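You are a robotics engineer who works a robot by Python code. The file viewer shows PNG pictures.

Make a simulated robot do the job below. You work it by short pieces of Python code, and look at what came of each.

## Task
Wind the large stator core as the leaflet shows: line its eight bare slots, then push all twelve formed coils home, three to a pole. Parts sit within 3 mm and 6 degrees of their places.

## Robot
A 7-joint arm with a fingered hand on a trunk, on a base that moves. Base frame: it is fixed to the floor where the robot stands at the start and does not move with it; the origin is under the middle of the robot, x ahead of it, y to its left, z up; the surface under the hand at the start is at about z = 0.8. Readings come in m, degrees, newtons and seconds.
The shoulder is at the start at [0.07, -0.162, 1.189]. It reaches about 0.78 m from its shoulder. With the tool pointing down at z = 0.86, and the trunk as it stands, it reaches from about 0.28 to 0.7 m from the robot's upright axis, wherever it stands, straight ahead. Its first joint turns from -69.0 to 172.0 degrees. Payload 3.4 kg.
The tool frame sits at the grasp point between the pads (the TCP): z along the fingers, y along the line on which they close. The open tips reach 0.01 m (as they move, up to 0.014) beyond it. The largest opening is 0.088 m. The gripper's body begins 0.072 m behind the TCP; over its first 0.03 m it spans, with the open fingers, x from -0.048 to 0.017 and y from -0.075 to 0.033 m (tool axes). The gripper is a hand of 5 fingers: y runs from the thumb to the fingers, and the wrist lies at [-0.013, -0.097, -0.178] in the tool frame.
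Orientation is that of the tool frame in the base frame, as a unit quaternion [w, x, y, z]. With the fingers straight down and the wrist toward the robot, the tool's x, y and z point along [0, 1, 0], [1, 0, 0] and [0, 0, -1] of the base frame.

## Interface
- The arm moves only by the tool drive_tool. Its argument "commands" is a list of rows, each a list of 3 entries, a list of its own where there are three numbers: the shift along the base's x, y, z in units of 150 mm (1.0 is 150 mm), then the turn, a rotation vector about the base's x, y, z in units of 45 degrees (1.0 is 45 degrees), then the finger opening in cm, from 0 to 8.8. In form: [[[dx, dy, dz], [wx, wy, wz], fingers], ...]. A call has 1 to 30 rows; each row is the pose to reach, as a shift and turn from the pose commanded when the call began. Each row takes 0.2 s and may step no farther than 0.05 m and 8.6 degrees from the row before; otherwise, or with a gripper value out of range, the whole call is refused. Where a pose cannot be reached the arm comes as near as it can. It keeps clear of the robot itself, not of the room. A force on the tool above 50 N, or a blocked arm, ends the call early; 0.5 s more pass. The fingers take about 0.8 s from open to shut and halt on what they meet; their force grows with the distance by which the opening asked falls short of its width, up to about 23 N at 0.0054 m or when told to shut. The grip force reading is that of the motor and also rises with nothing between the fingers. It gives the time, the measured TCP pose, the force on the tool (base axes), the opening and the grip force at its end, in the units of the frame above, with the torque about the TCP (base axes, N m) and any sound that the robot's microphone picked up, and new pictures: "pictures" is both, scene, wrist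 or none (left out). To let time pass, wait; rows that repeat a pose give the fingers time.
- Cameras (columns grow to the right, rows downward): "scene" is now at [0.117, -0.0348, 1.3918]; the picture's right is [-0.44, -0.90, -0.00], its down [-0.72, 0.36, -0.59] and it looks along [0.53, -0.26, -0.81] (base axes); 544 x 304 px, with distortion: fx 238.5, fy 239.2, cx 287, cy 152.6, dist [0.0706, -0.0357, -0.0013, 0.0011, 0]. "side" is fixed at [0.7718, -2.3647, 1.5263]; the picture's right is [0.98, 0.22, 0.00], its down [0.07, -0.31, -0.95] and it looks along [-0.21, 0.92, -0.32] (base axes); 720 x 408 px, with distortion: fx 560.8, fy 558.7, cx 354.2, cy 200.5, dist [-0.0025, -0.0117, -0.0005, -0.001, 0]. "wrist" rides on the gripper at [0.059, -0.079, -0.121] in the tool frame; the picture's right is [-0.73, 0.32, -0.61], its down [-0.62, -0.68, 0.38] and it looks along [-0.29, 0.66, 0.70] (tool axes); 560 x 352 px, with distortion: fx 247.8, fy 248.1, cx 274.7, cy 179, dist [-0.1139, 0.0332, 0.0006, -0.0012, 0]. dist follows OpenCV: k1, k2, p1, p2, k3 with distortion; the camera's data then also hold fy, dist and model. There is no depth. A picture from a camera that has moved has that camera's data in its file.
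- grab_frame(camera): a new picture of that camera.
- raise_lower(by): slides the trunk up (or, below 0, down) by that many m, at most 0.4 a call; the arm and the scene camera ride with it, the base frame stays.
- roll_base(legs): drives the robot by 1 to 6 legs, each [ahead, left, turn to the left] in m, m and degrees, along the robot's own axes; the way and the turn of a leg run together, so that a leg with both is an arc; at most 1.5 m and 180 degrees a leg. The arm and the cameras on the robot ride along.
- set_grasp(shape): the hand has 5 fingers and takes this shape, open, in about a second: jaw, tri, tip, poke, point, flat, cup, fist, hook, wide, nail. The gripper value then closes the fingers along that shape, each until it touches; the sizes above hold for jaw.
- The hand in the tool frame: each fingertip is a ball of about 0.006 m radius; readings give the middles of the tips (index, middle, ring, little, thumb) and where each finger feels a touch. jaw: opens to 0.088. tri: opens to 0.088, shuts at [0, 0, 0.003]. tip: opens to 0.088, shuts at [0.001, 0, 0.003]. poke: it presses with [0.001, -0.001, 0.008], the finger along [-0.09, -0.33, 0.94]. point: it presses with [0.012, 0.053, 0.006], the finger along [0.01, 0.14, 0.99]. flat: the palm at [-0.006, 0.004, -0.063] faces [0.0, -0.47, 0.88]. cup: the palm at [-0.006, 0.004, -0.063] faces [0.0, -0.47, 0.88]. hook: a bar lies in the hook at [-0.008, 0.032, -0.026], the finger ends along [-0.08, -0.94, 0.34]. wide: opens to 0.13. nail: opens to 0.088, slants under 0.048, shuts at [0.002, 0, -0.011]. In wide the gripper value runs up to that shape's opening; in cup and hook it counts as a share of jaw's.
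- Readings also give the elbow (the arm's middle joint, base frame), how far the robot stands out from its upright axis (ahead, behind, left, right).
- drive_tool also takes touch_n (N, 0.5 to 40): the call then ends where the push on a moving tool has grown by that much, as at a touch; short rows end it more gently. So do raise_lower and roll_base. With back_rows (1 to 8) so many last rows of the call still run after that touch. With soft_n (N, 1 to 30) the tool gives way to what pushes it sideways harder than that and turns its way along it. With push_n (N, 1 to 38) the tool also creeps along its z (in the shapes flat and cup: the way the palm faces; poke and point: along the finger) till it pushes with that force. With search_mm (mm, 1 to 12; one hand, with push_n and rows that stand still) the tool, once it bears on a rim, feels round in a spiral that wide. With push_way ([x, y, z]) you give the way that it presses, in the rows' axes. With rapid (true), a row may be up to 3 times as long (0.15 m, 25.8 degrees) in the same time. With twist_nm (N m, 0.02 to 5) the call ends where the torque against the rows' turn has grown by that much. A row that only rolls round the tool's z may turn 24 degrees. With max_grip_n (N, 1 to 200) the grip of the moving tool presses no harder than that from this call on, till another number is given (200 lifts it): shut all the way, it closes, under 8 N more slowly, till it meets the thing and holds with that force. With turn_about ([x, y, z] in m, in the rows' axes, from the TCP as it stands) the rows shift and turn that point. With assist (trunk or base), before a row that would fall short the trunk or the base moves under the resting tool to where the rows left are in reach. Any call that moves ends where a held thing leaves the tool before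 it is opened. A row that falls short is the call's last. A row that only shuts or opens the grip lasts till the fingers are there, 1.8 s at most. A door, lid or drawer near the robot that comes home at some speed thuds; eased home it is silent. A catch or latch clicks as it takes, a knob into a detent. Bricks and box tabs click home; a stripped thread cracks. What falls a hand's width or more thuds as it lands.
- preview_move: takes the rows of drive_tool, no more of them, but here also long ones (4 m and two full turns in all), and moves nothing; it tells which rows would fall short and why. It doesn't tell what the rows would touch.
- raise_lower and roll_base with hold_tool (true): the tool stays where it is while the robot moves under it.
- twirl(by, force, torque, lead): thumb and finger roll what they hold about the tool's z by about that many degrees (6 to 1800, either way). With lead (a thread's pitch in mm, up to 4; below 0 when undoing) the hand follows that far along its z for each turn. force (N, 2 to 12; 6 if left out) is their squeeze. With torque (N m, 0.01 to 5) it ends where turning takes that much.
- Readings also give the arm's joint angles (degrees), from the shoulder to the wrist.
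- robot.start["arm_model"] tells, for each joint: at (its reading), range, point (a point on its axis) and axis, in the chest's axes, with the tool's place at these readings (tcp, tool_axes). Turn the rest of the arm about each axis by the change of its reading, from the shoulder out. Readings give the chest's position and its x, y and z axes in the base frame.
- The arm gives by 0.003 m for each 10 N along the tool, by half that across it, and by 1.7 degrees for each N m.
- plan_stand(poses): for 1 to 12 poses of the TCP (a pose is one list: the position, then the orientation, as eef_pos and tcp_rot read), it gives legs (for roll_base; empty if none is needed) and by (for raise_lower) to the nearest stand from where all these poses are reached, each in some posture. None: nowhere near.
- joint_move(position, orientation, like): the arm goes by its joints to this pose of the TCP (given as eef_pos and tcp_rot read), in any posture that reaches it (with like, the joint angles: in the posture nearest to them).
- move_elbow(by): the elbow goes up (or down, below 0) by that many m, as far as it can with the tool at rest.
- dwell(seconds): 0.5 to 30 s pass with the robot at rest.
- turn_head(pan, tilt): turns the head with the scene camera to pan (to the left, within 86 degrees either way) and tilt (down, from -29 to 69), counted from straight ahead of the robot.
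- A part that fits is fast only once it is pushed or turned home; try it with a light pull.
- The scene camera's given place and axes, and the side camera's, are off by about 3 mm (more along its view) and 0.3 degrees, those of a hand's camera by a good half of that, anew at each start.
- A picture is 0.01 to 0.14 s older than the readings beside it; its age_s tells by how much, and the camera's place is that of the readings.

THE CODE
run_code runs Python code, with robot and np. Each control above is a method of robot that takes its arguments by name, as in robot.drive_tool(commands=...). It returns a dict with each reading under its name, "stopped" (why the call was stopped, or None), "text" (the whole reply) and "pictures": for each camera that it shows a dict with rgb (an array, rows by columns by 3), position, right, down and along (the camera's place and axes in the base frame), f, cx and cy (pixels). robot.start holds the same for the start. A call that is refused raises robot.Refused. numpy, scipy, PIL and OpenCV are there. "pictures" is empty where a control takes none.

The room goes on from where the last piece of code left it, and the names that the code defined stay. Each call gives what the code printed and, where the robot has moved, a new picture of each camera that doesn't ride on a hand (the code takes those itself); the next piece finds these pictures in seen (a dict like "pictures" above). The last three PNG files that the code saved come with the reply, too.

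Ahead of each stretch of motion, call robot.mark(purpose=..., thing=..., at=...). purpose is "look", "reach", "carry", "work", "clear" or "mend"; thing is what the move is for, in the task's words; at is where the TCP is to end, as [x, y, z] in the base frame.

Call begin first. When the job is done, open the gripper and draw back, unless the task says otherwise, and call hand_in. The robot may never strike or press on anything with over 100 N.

Request:
begin()

```text
The code runs in /workdir/runs/start0.
time_s: 0.0
eef_pos: [0.525, -0.1587, 1.1494]
tcp_rot: [-0.001, 0.707, 0.707, 0.0]
wrist_force: [-0.5, 0.1, 0.5]
wrist_torque: [-0.02, -0.01, -0.01]
gripper_width: 0.0877
finger_force: 0.2
shape: jaw
fingertips: [[0.0051, 0.0491, 0.0019], [-0.0088, 0.0493, 0.0034], [-0.023, 0.0503, -0.0006], [-0.0365, 0.0478, -0.0162], [-0.0005, -0.0499, 0.0004]]
joint angles: [112.8, 49.2, -92.0, 107.9, 77.1, -80.9, 60.0]
elbow: [0.2777, -0.3757, 1.2773]
trunk travel left (down, up): [-0.675, 0.265]
robot x, y, heading: [0.0027, 0.0025, -0.2]
stands out: [0.589, 0.261, 0.261, 0.443]
chest position: [0.0016, -0.002, 1.1882]
chest axes: [[1.0, 0.0, -0.0008], [0.0, 1.0, 0.0018], [0.0008, -0.0018, 1.0]]
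head pan, tilt: [-26.1, 53.7]
at 0 s; pictures: scene, side
```

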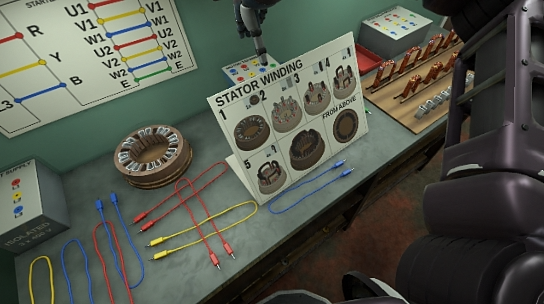

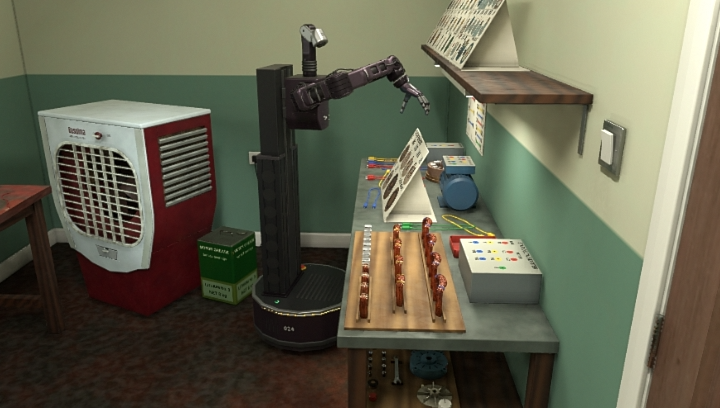

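```python
from PIL import Image
import cv2, json
print(robot.start.keys())
print({k:v for k,v in robot.start.items() if k not in ('pictures','text')})
for k,p in robot.start['pictures'].items():
    print(k,{a:b for a,b in p.items() if a!='rgb'})
def save(img,name,s=1,box=None):
    if box is not None:
        x0,y0,x1,y1=box
        img=img[y0:y1,x0:x1]
    im=Image.fromarray(img)
    if s!=1: im=im.resize((int(im.width*s),int(im.height*s)),Image.BICUBIC)
    im.save(name)
save(robot.start['pictures']['scene']['rgb'],'a.png',3)
save(robot.start['pictures']['scene']['rgb'],'b.png',7,(195,25,380,210))
r=robot.grab_frame(camera='wrist')
print(r.keys())
save(r['pictures']['wrist']['rgb'],'c.png',2.5)
```

```text
dict_keys(['stopped', 'text', 'time_s', 'eef_pos', 'tcp_rot', 'wrist_force', 'wrist_torque', 'gripper_width', 'finger_force', 'shape', 'fingertips', 'joint angles', 'elbow', 'trunk travel left (down, up)', 'robot x, y, heading', 'stands out', 'chest position', 'chest axes', 'head pan, tilt', 'pictures', 'arm_model'])
{'stopped': None, 'time_s': 0.0, 'eef_pos': [0.525, -0.1587, 1.1494], 'tcp_rot': [-0.001, 0.707, 0.707, 0.0], 'wrist_force': [-0.5, 0.1, 0.5], 'wrist_torque': [-0.02, -0.01, -0.01], 'gripper_width': 0.0877, 'finger_force': 0.2, 'shape': 'jaw', 'fingertips': [[0.0051, 0.0491, 0.0019], [-0.0088, 0.0493, 0.0034], [-0.023, 0.0503, -0.0006], [-0.0365, 0.0478, -0.0162], [-0.0005, -0.0499, 0.0004]], 'joint angles': [112.8, 49.2, -92.0, 107.9, 77.1, -80.9, 60.0], 'elbow': [0.2777, -0.3757, 1.2773], 'trunk travel left (down, up)': [-0.675, 0.265], 'robot x, y, heading': [0.0027, 0.0025, -0.2], 'stands out': [0.589, 0.261, 0.261, 0.443], 'chest position': [0.0016, -0.002, 1.1882], 'chest axes': [[1.0, 0.0, -0.0008], [0.0, 1.0, 0.0018], [0.0008, -0.0018, 1.0]], 'head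 pan, tilt': [-26.1, 53.7], 'arm_model': {'at': [112.78, 49.17, -92.03, 107.89, 77.07, -80.85, 59.96], 'range': [[-66.0, 170.0], [-23.0, 147.0], [-147.0, 147.0], [2.0, 144.0], [-164.0, 164.0], [-81.0, 81.0], [-172.0, 172.0]], 'point': [[0.0691, -0.093, 0.0002], [0.0691, -0.1596, 0.0003], [0.1249, -0.2297, 0.024], [0.2755, -0.3746, 0.0865], [0.3391, -0.318, 0.1098], [0.4264, -0.1663, 0.1397], [0.4595, -0.1664, 0.0958]], 'axis': [[0.0, -1.0, 0.0018], [0.3879, -0.0016, -0.9217], [0.6026, -0.7562, 0.2549], [-0.3629, 0.0248, 0.9315], [0.4913, 0.8545, 0.1687], [0.6905, -0.5002, 0.5225], [0.6022, -0.0026, -0.7983]], 'slides': [False, False, False, False, False, False, False], 'tcp': [0.5233, -0.1542, -0.0381], 'tool_axes': [[0.0011, 1.0, -0.0024], [1.0, -0.0011, 0.0005], [0.0005, -0.0024, -1.0]]}}
scene {'position': array([ 0.117 , -0.0348,  1.3918]), 'right': array([-0.44  , -0.898 , -0.0012]), 'down': array([-0.7245,  0.3558, -0.5903]), 'along': array([ 0.5305, -0.2588, -0.8072]), 'f': 238.5, 'cx': 287.0, 'cy': 152.6, 'fy': 239.2, 'dist': array([ 0.0706, -0.0357, -0.0013,  0.0011,  0.    ]), 'model': 'radial', 'age_s': 0.039}
wrist {'position': array([ 0.446 , -0.1007,  1.2715]), 'right': array([ 0.3225, -0.7267,  0.6065]), 'down': array([-0.6817, -0.6229, -0.3839]), 'along': array([ 0.6568, -0.2896, -0.6962]), 'f': 247.8, 'cx': 274.7, 'cy': 179.0, 'fy': 248.1, 'dist': array([-0.1139,  0.0332,  0.0006, -0.0012,  0.    ]), 'model': 'radial', 'age_s': 0.027}
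side {'position': array([ 0.7718, -2.3647,  1.5263]), 'right': array([0.9762, 0.217 , 0.    ]), 'down': array([ 0.0697, -0.3133, -0.9471]), 'along': array([-0.2055,  0.9245, -0.321 ]), 'f': 560.8, 'cx': 354.2, 'cy': 200.5, 'fy': 558.7, 'dist': array([-0.0025, -0.0117, -0.0005, -0.001 ,  0.    ]), 'model': 'radial', 'age_s': 0.078}
dict_keys(['stopped', 'text', 'taken', 'pictures'])
at 0 s; pictures: a.png, b.png, c.png
```

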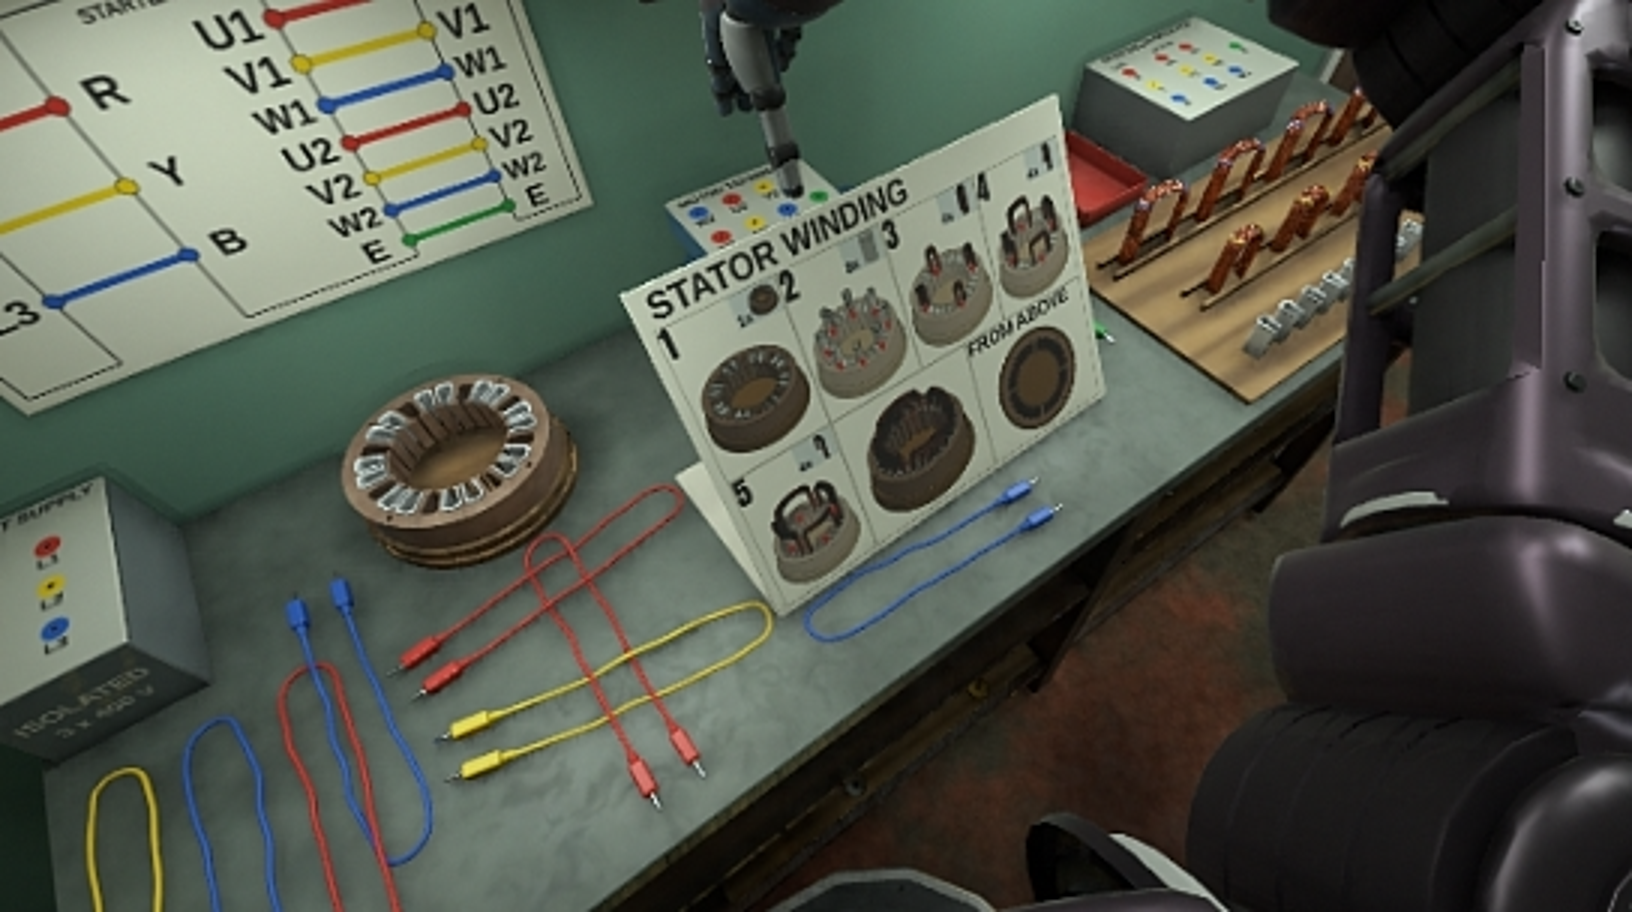

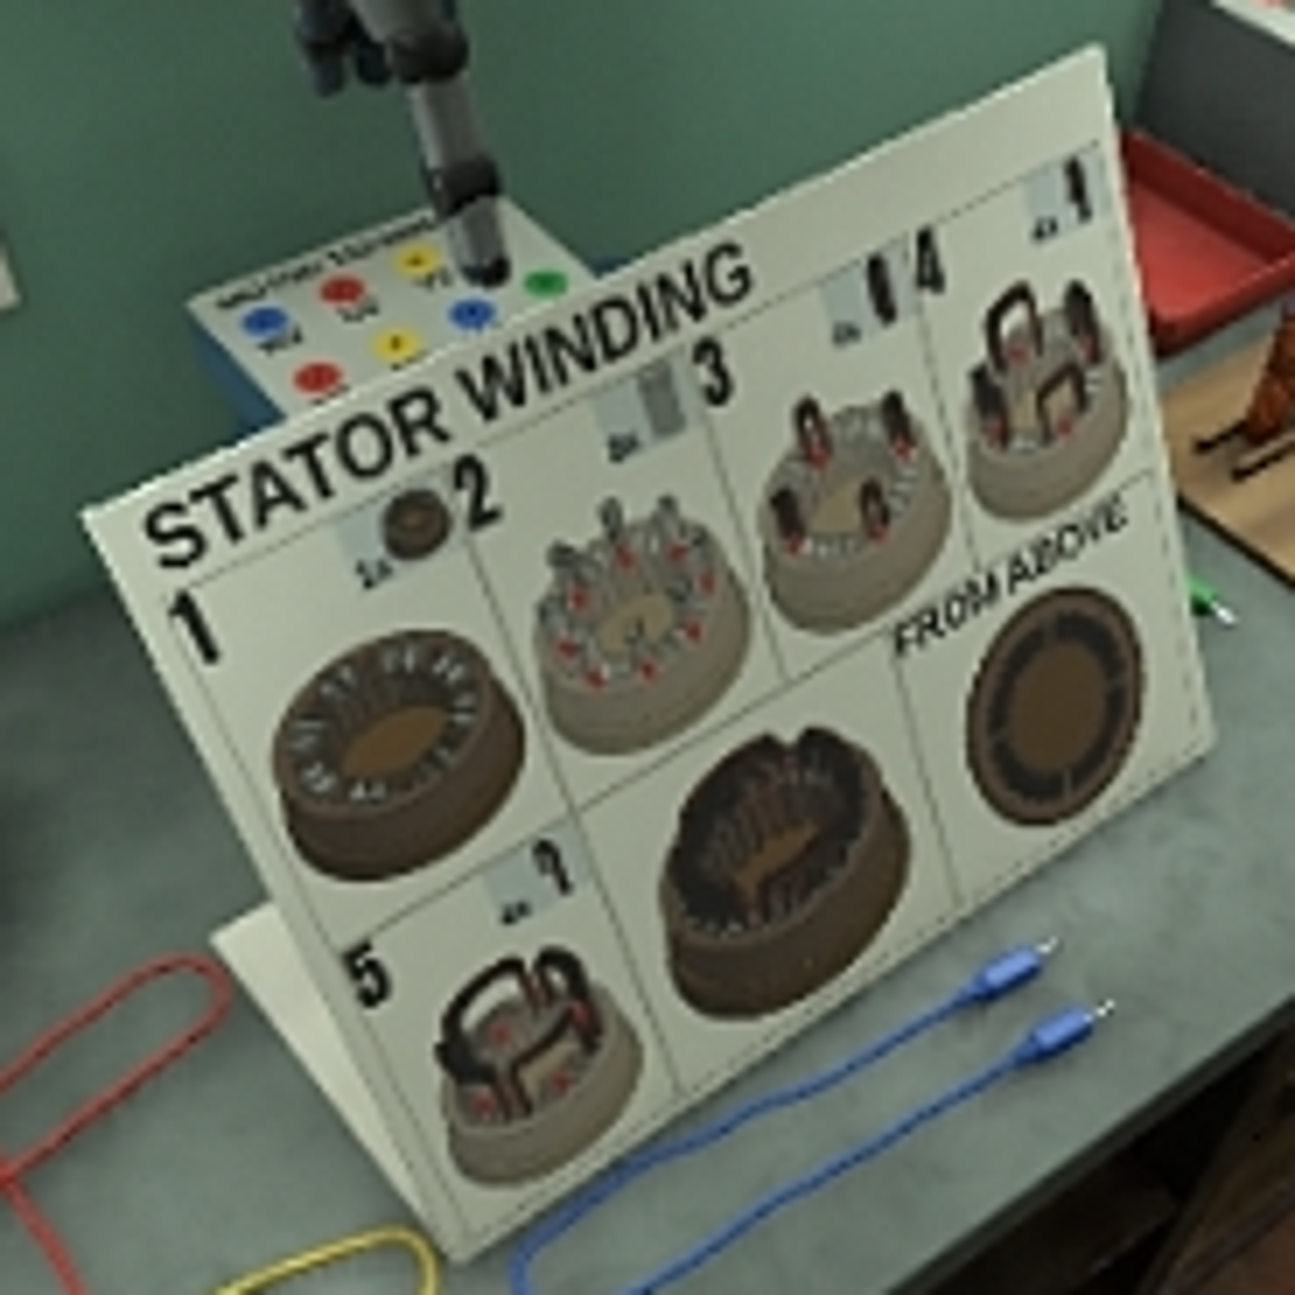

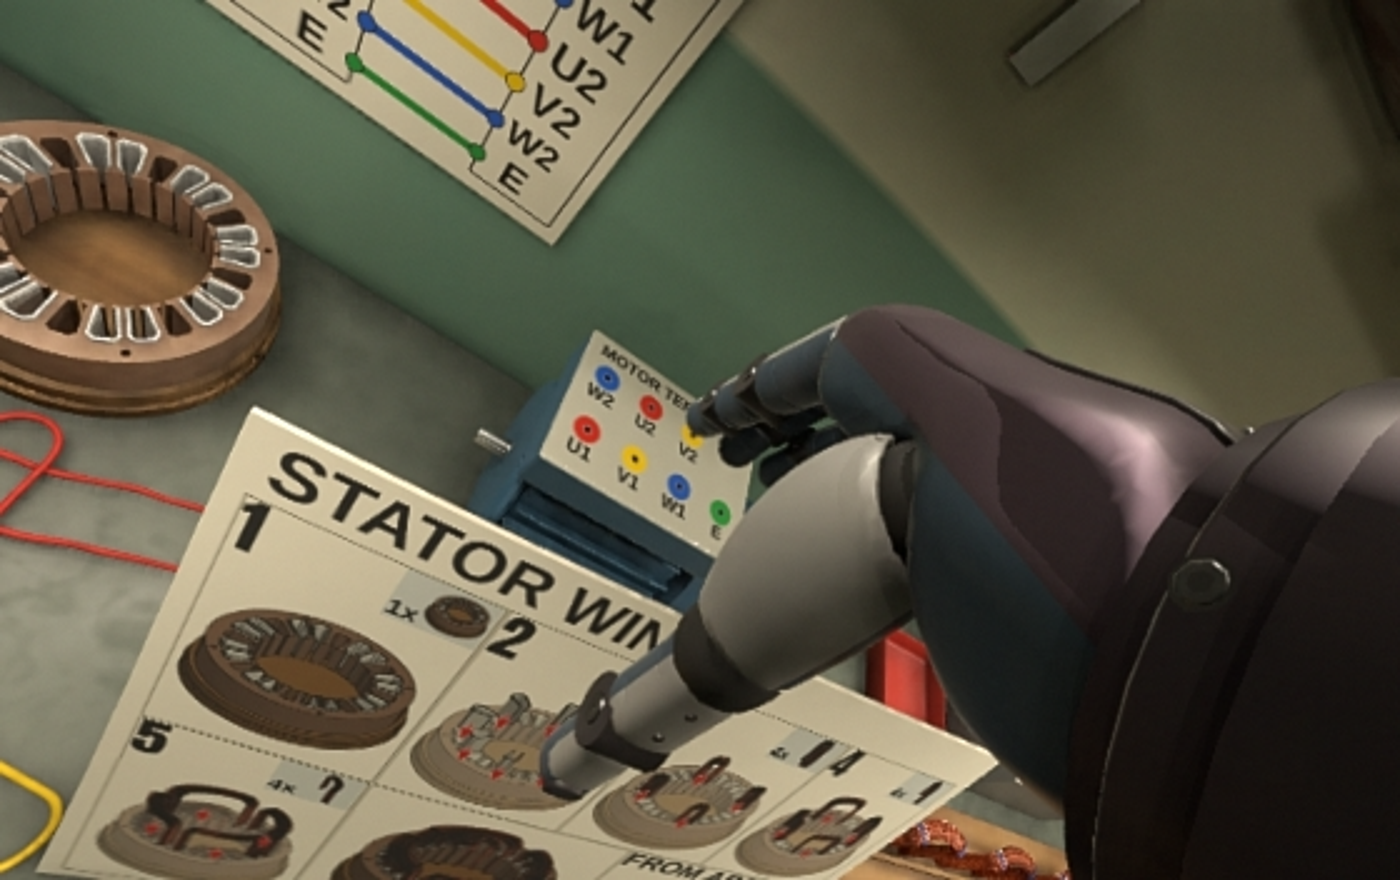

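```python
from scipy.spatial.transform import Rotation as Rot
def Kof(p): return np.array([[p['f'],0,p['cx']],[0,p.get('fy',p['f']),p['cy']],[0,0,1.]])
def Rof(p):
    M=np.array([p['right'],p['down'],p['along']],float)
    U,S,Vt=np.linalg.svd(M); return U@Vt
def ray(p,uv):
    uv=np.array(uv,float).reshape(-1,1,2)
    n=cv2.undistortPointsIter(uv,Kof(p),np.array(p['dist'],float),None,None,(cv2.TERM_CRITERIA_COUNT|cv2.TERM_CRITERIA_EPS,50,1e-9)).reshape(-1,2)
    d=np.c_[n,np.ones(len(n))]@Rof(p)
    return d/np.linalg.norm(d,axis=1,keepdims=True)
def onz(p,uv,z):
    d=ray(p,uv); o=np.array(p['position'])
    t=(z-o[2])/d[:,2]
    return np.squeeze(o+d*t[:,None])
def proj(p,X):
    X=np.array(X,float).reshape(-1,3)
    c=(X-np.array(p['position']))@Rof(p).T
    x=c[:,0]/c[:,2]; y=c[:,1]/c[:,2]
    k1,k2,p1,p2,k3=p['dist']; r2=x*x+y*y
    f=1+k1*r2+k2*r2*r2+k3*r2**3
    xd=x*f+2*p1*x*y+p2*(r2+2*x*x); yd=y*f+p1*(r2+2*y*y)+2*p2*x*y
    return np.c_[p['f']*xd+p['cx'],p.get('fy',p['f'])*yd+p['cy']]
def tri(obs):
    A=np.zeros((3,3)); b=np.zeros(3)
    for p,uv in obs:
        d=ray(p,uv)[0]; M=np.eye(3)-np.outer(d,d); A+=M; b+=M@np.array(p['position'])
    X=np.linalg.solve(A,b)
    return X,[np.round(proj(p,X)[0]-np.array(uv),1) for p,uv in obs]
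np.set_printoptions(precision=4,suppress=True,linewidth=150)
P0=robot.start['pictures']
S,W,D=P0['scene'],P0['wrist'],P0['side']
print('core',tri([(S,(450/3,445/3)),(W,(112/2.5,238/2.5))]))
print('leaflet TL',tri([(S,(621/3,293/3)),(W,(253/2.5,407/2.5))]))
print('leaflet TR',tri([(S,(1057/3,95/3)),(W,(997/2.5,760/2.5))]))
for n,uv in dict(boardFL=(1249/3,402/3),boardBL=(1085/3,250/3),liner1=(1255/3,355/3),leafBL=(783/3,615/3),leafBR=(1107/3,395/3),edge1=(590/3,910/3),edge2=(1340/3,385/3)).items():
    print(n,onz(S,uv,0.8))
for n,uv in dict(b1=(344,328),b2=(465,331),b3=(352,232),b4=(441,233),t1=(337,339),t2=(558,342)).items():
    print(n,onz(D,uv,0.8))
save(D['rgb'],'a.png',5,(330,120,570,350))
save(S['rgb'],'b.png',10,(355,10,480,140))
save(W['rgb'],'c.png',8,(0,30,130,180))
```

```text
core (array([0.6452, 0.1297, 0.8651]), [array([-1.9, -0.7]), array([1. , 3.3])])
leaflet TL (array([ 0.5306, -0.0512,  1.0639]), [array([-2.3, -0.5]), array([2.6, 5.2])])
leaflet TR (array([ 0.6185, -0.4741,  1.0567]), [array([ 0., -0.]), array([-0.,  0.])])
boardFL [ 0.3896 -0.627   0.8   ]
boardBL [ 0.6742 -0.6256  0.8   ]
liner1 [ 0.439  -0.6821  0.8   ]
leafBL [ 0.3826 -0.0876  0.8   ]
leafBR [ 0.4639 -0.5006  0.8   ]
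edge1 [0.2421 0.1132 0.8   ]
edge2 [ 0.3654 -0.7289  0.8   ]
b1 [ 0.4915 -1.2168  0.8   ]
b2 [ 0.7771 -1.1675  0.8   ]
b3 [ 0.3733 -0.6071  0.8   ]
b4 [ 0.6747 -0.5497  0.8   ]
t1 [ 0.4868 -1.267   0.8   ]
t2 [ 0.9889 -1.1692  0.8   ]
at 0 s; pictures: a.png, b.png, c.png
```

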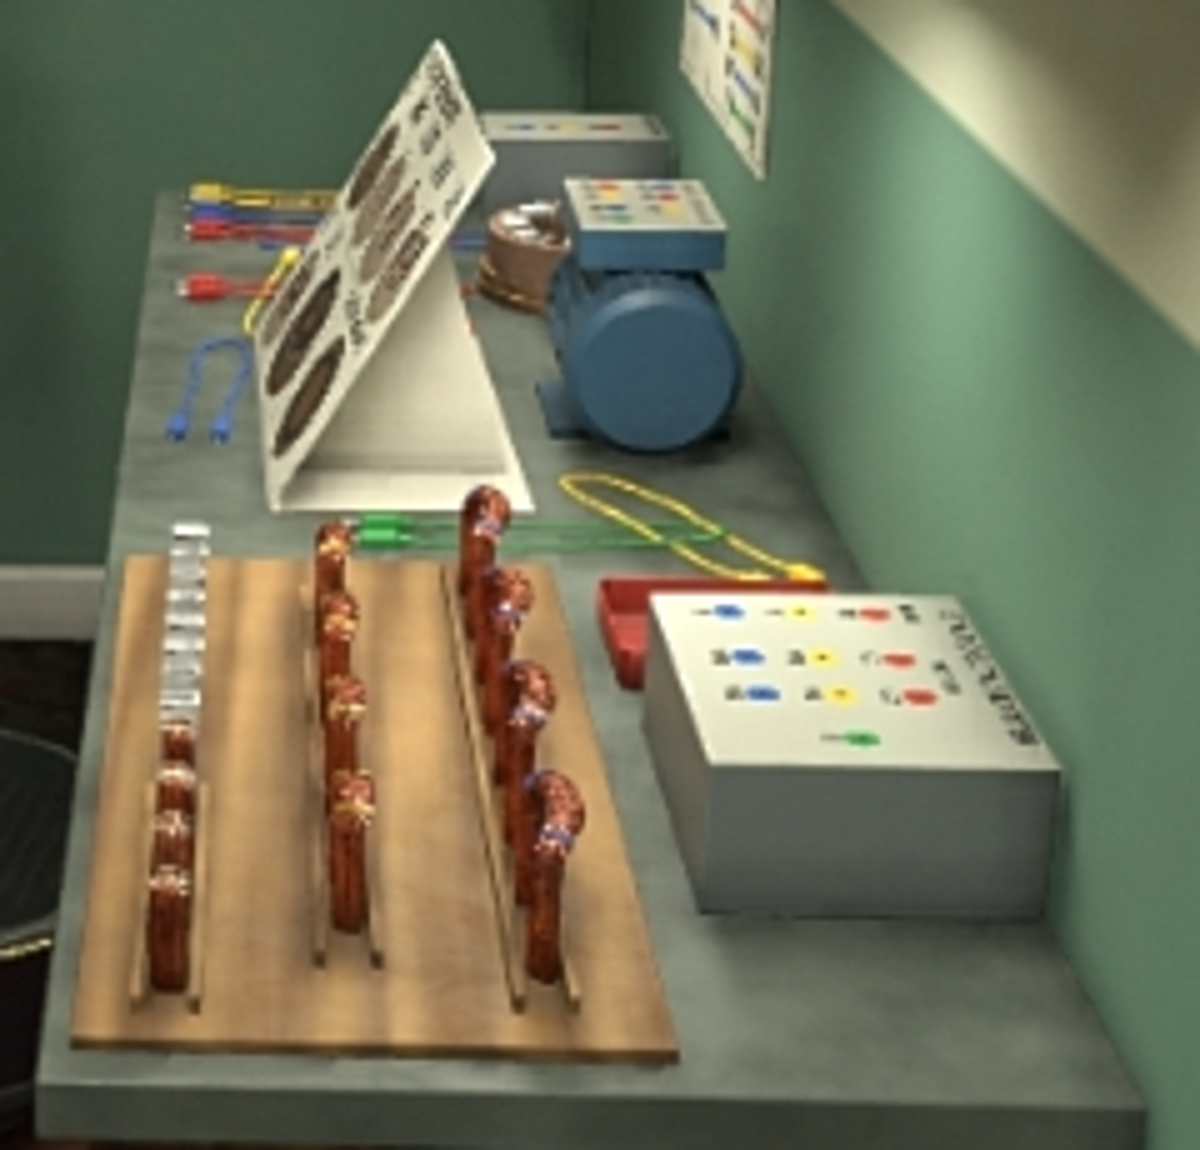

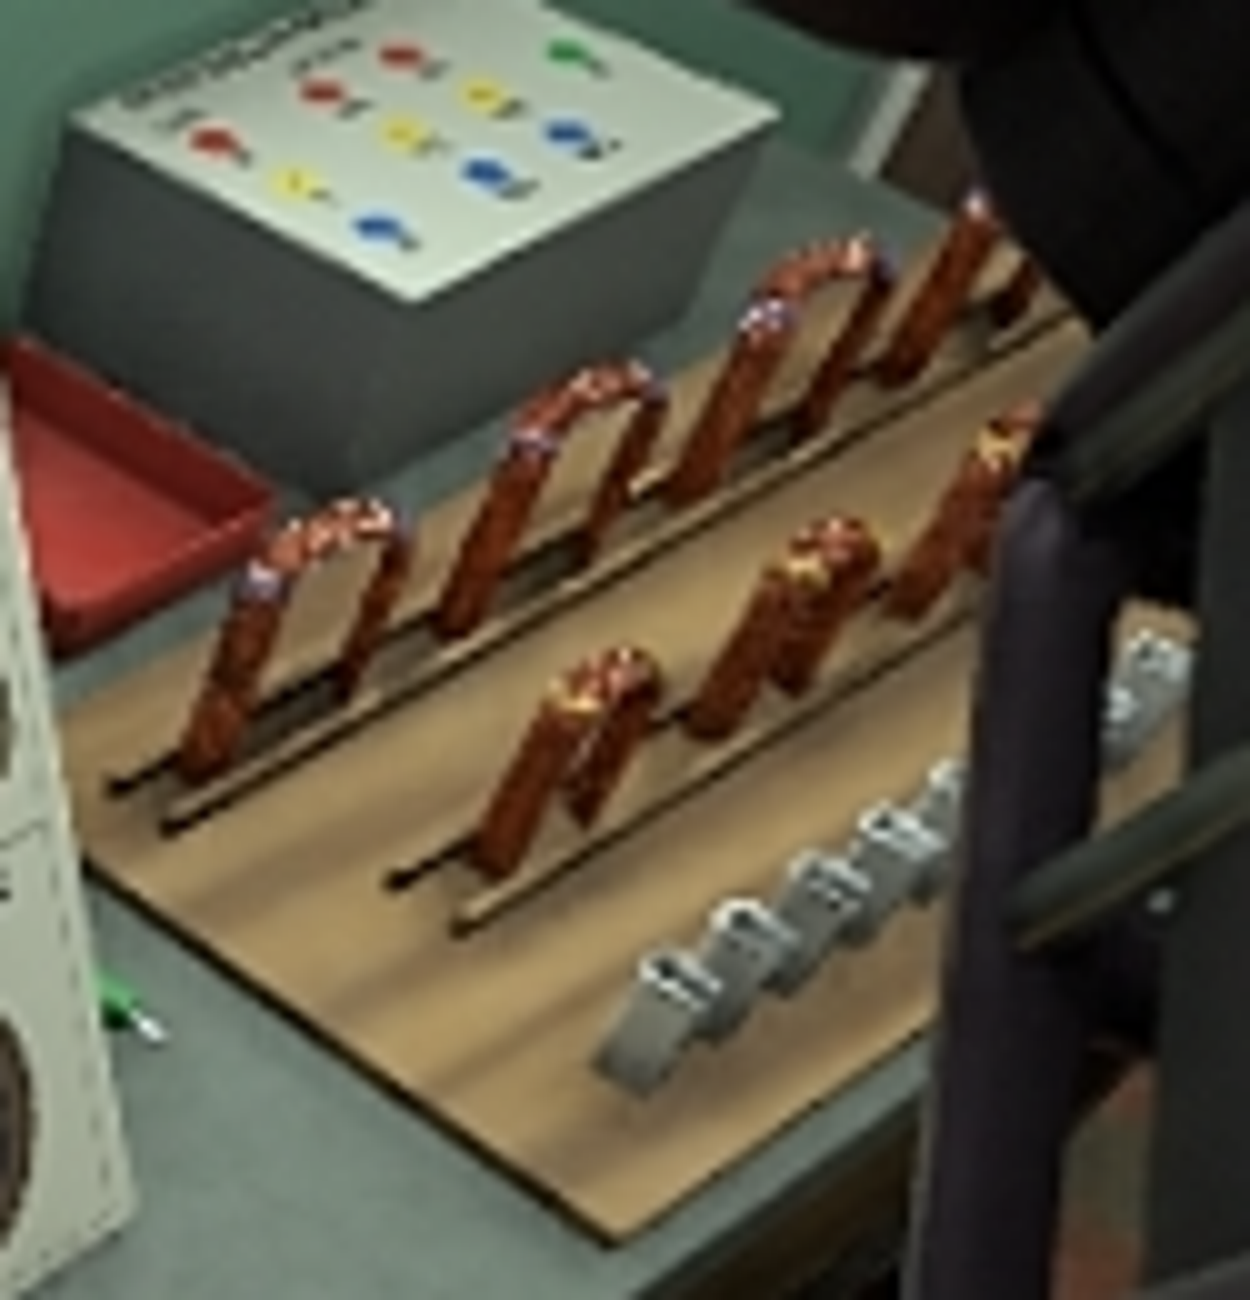

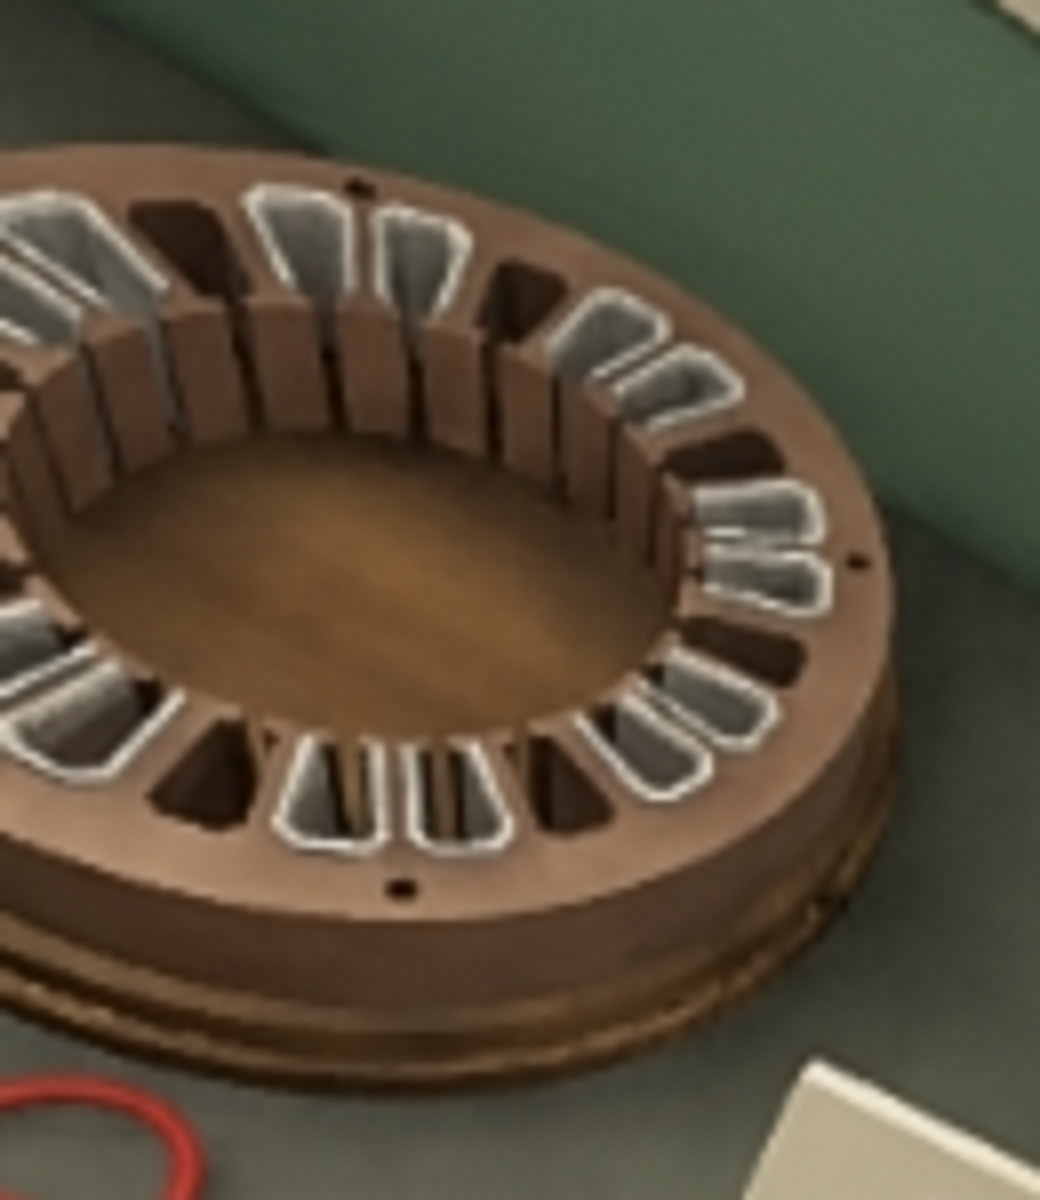

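```python
import time
def avg(cam,n=6):
    ps=[robot.grab_frame(camera=cam)['pictures'][cam] for i in range(n)]
    p=dict(ps[-1]); p['f32']=np.mean([q['rgb'].astype(np.float32) for q in ps],0)
    p['rgb']=np.clip(p['f32']+.5,0,255).astype(np.uint8); return p
t=time.time()
W0=avg('wrist',8); S0=avg('scene',8); D0=avg('side',6)
print(time.time()-t)
def enh(img,g=0.6):
    return (255*(img/255.)**g).astype(np.uint8)
save(enh(W0['rgb']),'a.png',8,(30,220,250,352))
save(enh(W0['rgb']),'b.png',9,(225,280,390,352))
save(enh(S0['rgb']),'c.png',11,(225,45,370,200))
```

```text
7.657639741897583
at 0 s; pictures: a.png, b.png, c.png
```

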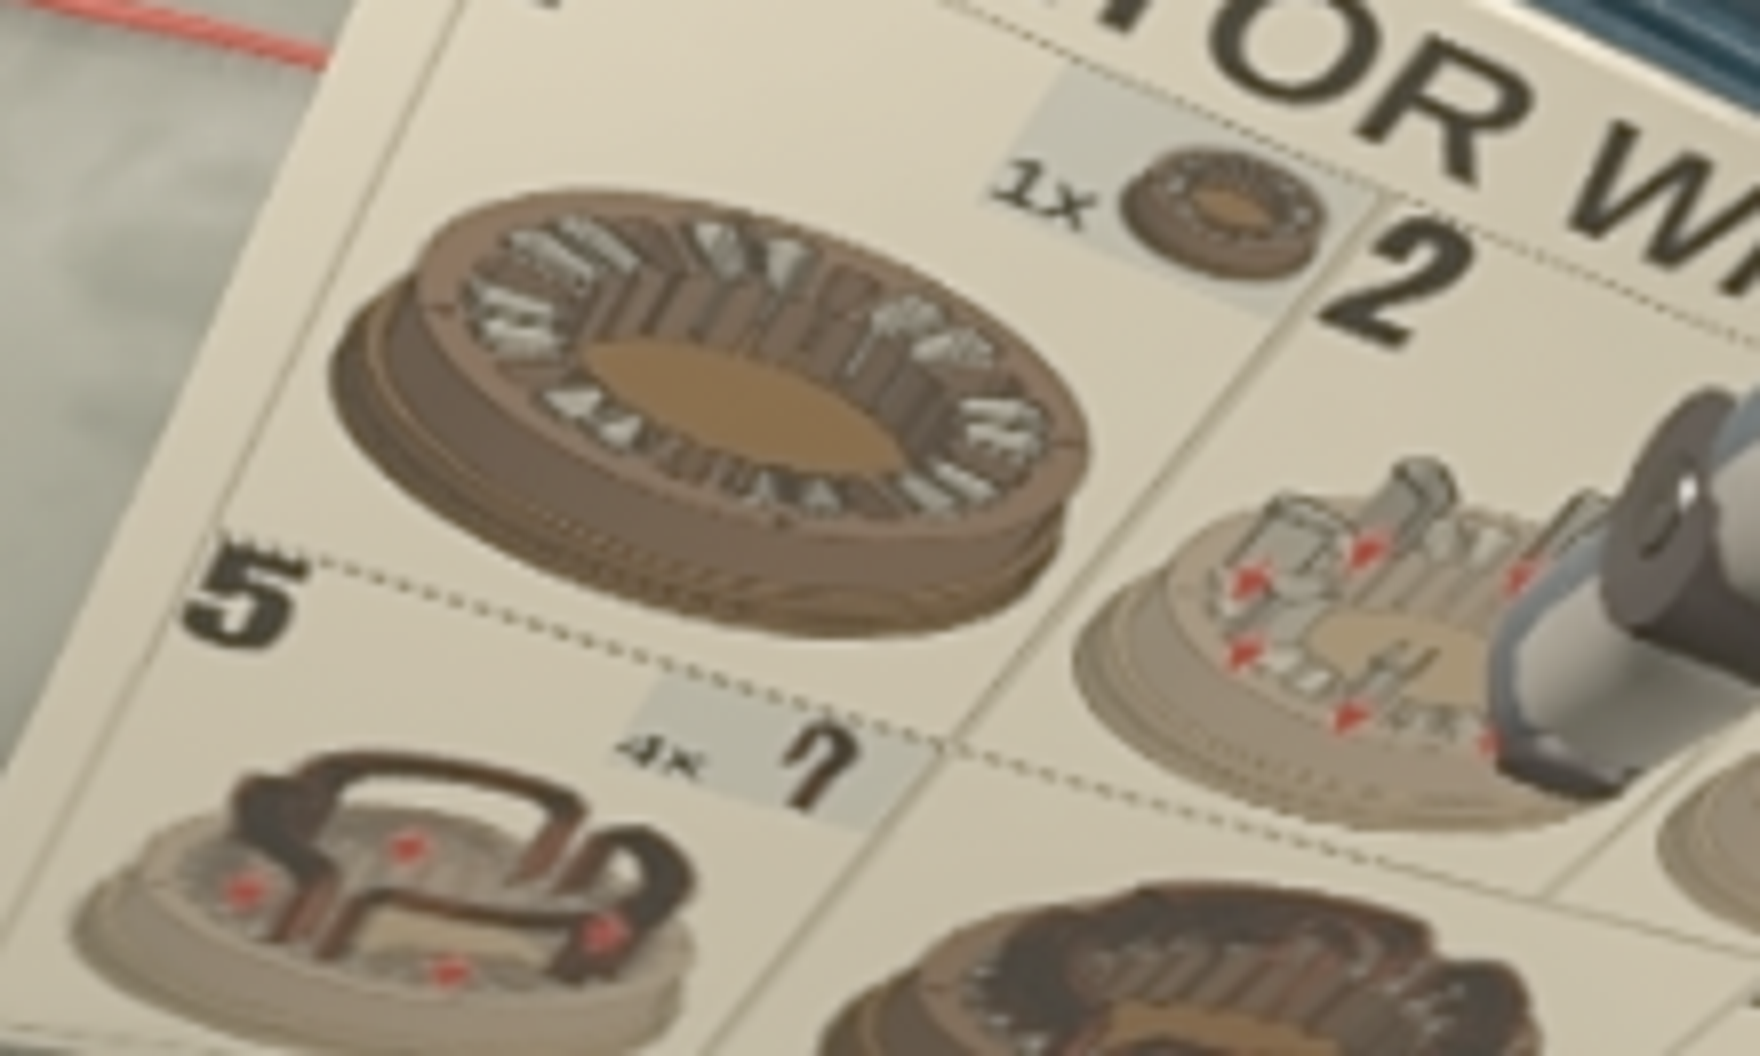

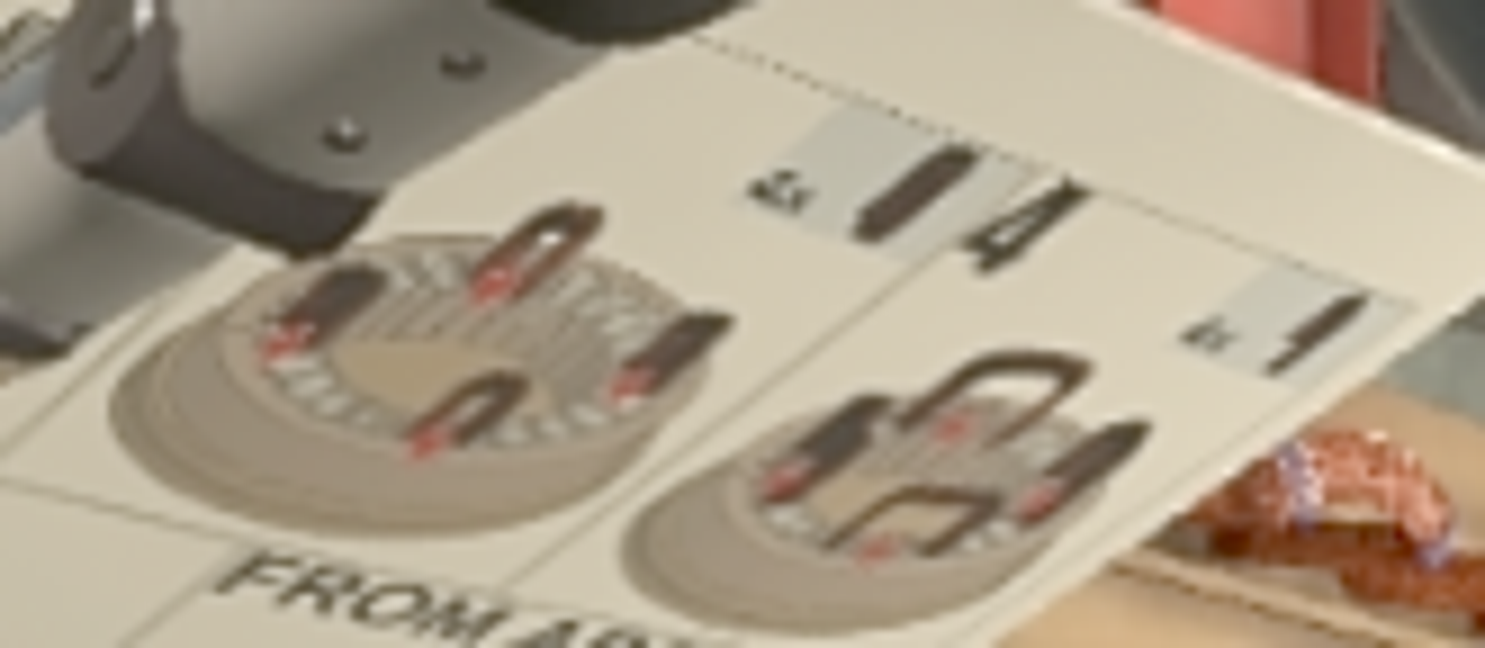

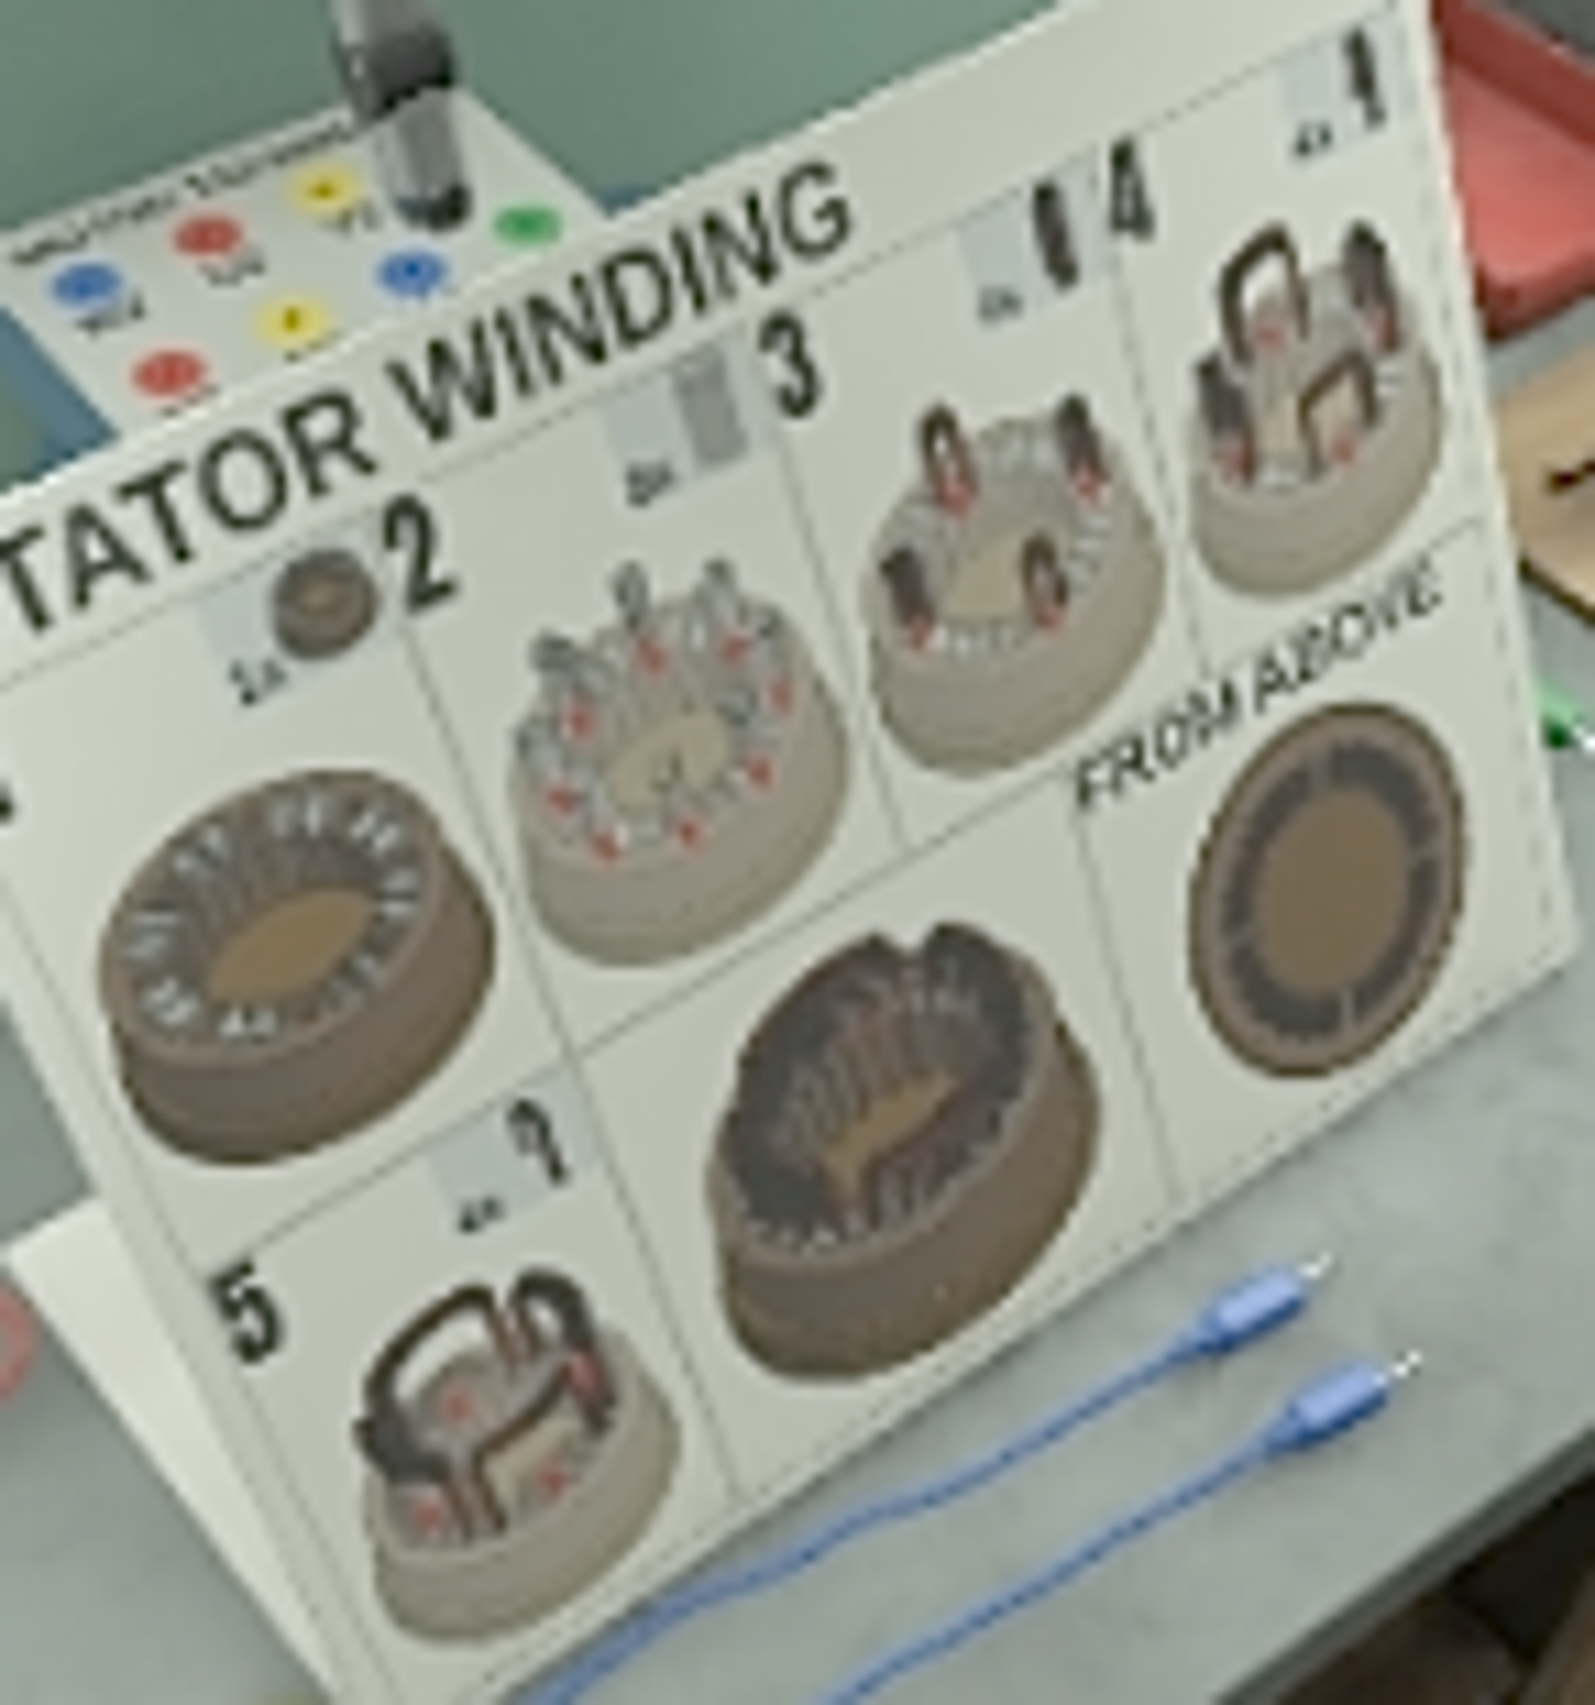

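```python
from PIL import ImageDraw
def zoom(p,name,box,s,g=0.7,pts=None,lines=None,grid=10):
    img=p['rgb'] if isinstance(p,dict) else p
    x0,y0,x1,y1=[int(v) for v in box]
    x0=max(x0,0);y0=max(y0,0);x1=min(x1,img.shape[1]);y1=min(y1,img.shape[0])
    im=Image.fromarray(enh(img[y0:y1,x0:x1],g)).resize((int((x1-x0)*s),int((y1-y0)*s)),Image.BICUBIC)
    d=ImageDraw.Draw(im)
    T=lambda q:((q[0]-x0+.5)*s,(q[1]-y0+.5)*s)
    if grid:
        for x in range((x0//grid+1)*grid,x1,grid):
            X=T((x,0))[0]; d.line([(X,0),(X,8)],fill=(255,255,0)); d.text((X+2,8),str(x),fill=(255,255,0))
        for y in range((y0//grid+1)*grid,y1,grid):
            Y=T((0,y))[1]; d.line([(0,Y),(8,Y)],fill=(255,255,0)); d.text((10,Y-5),str(y),fill=(255,255,0))
    if lines:
        for L,c in lines:
            d.line([T(q) for q in L],fill=c,width=1)
    if pts is not None:
        for q in pts:
            X,Y=T(q); d.ellipse([X-2,Y-2,X+2,Y+2],outline=(0,255,255))
    if name: im.save(name)
    return im
zoom(S0,'a.png',(105,115,200,195),12)
zoom(W0,'b.png',(0,40,120,175),9)
zoom(D0,'c.png',(415,150,460,195),20)
```

```text
at 0 s; pictures: a.png, b.png, c.png
```

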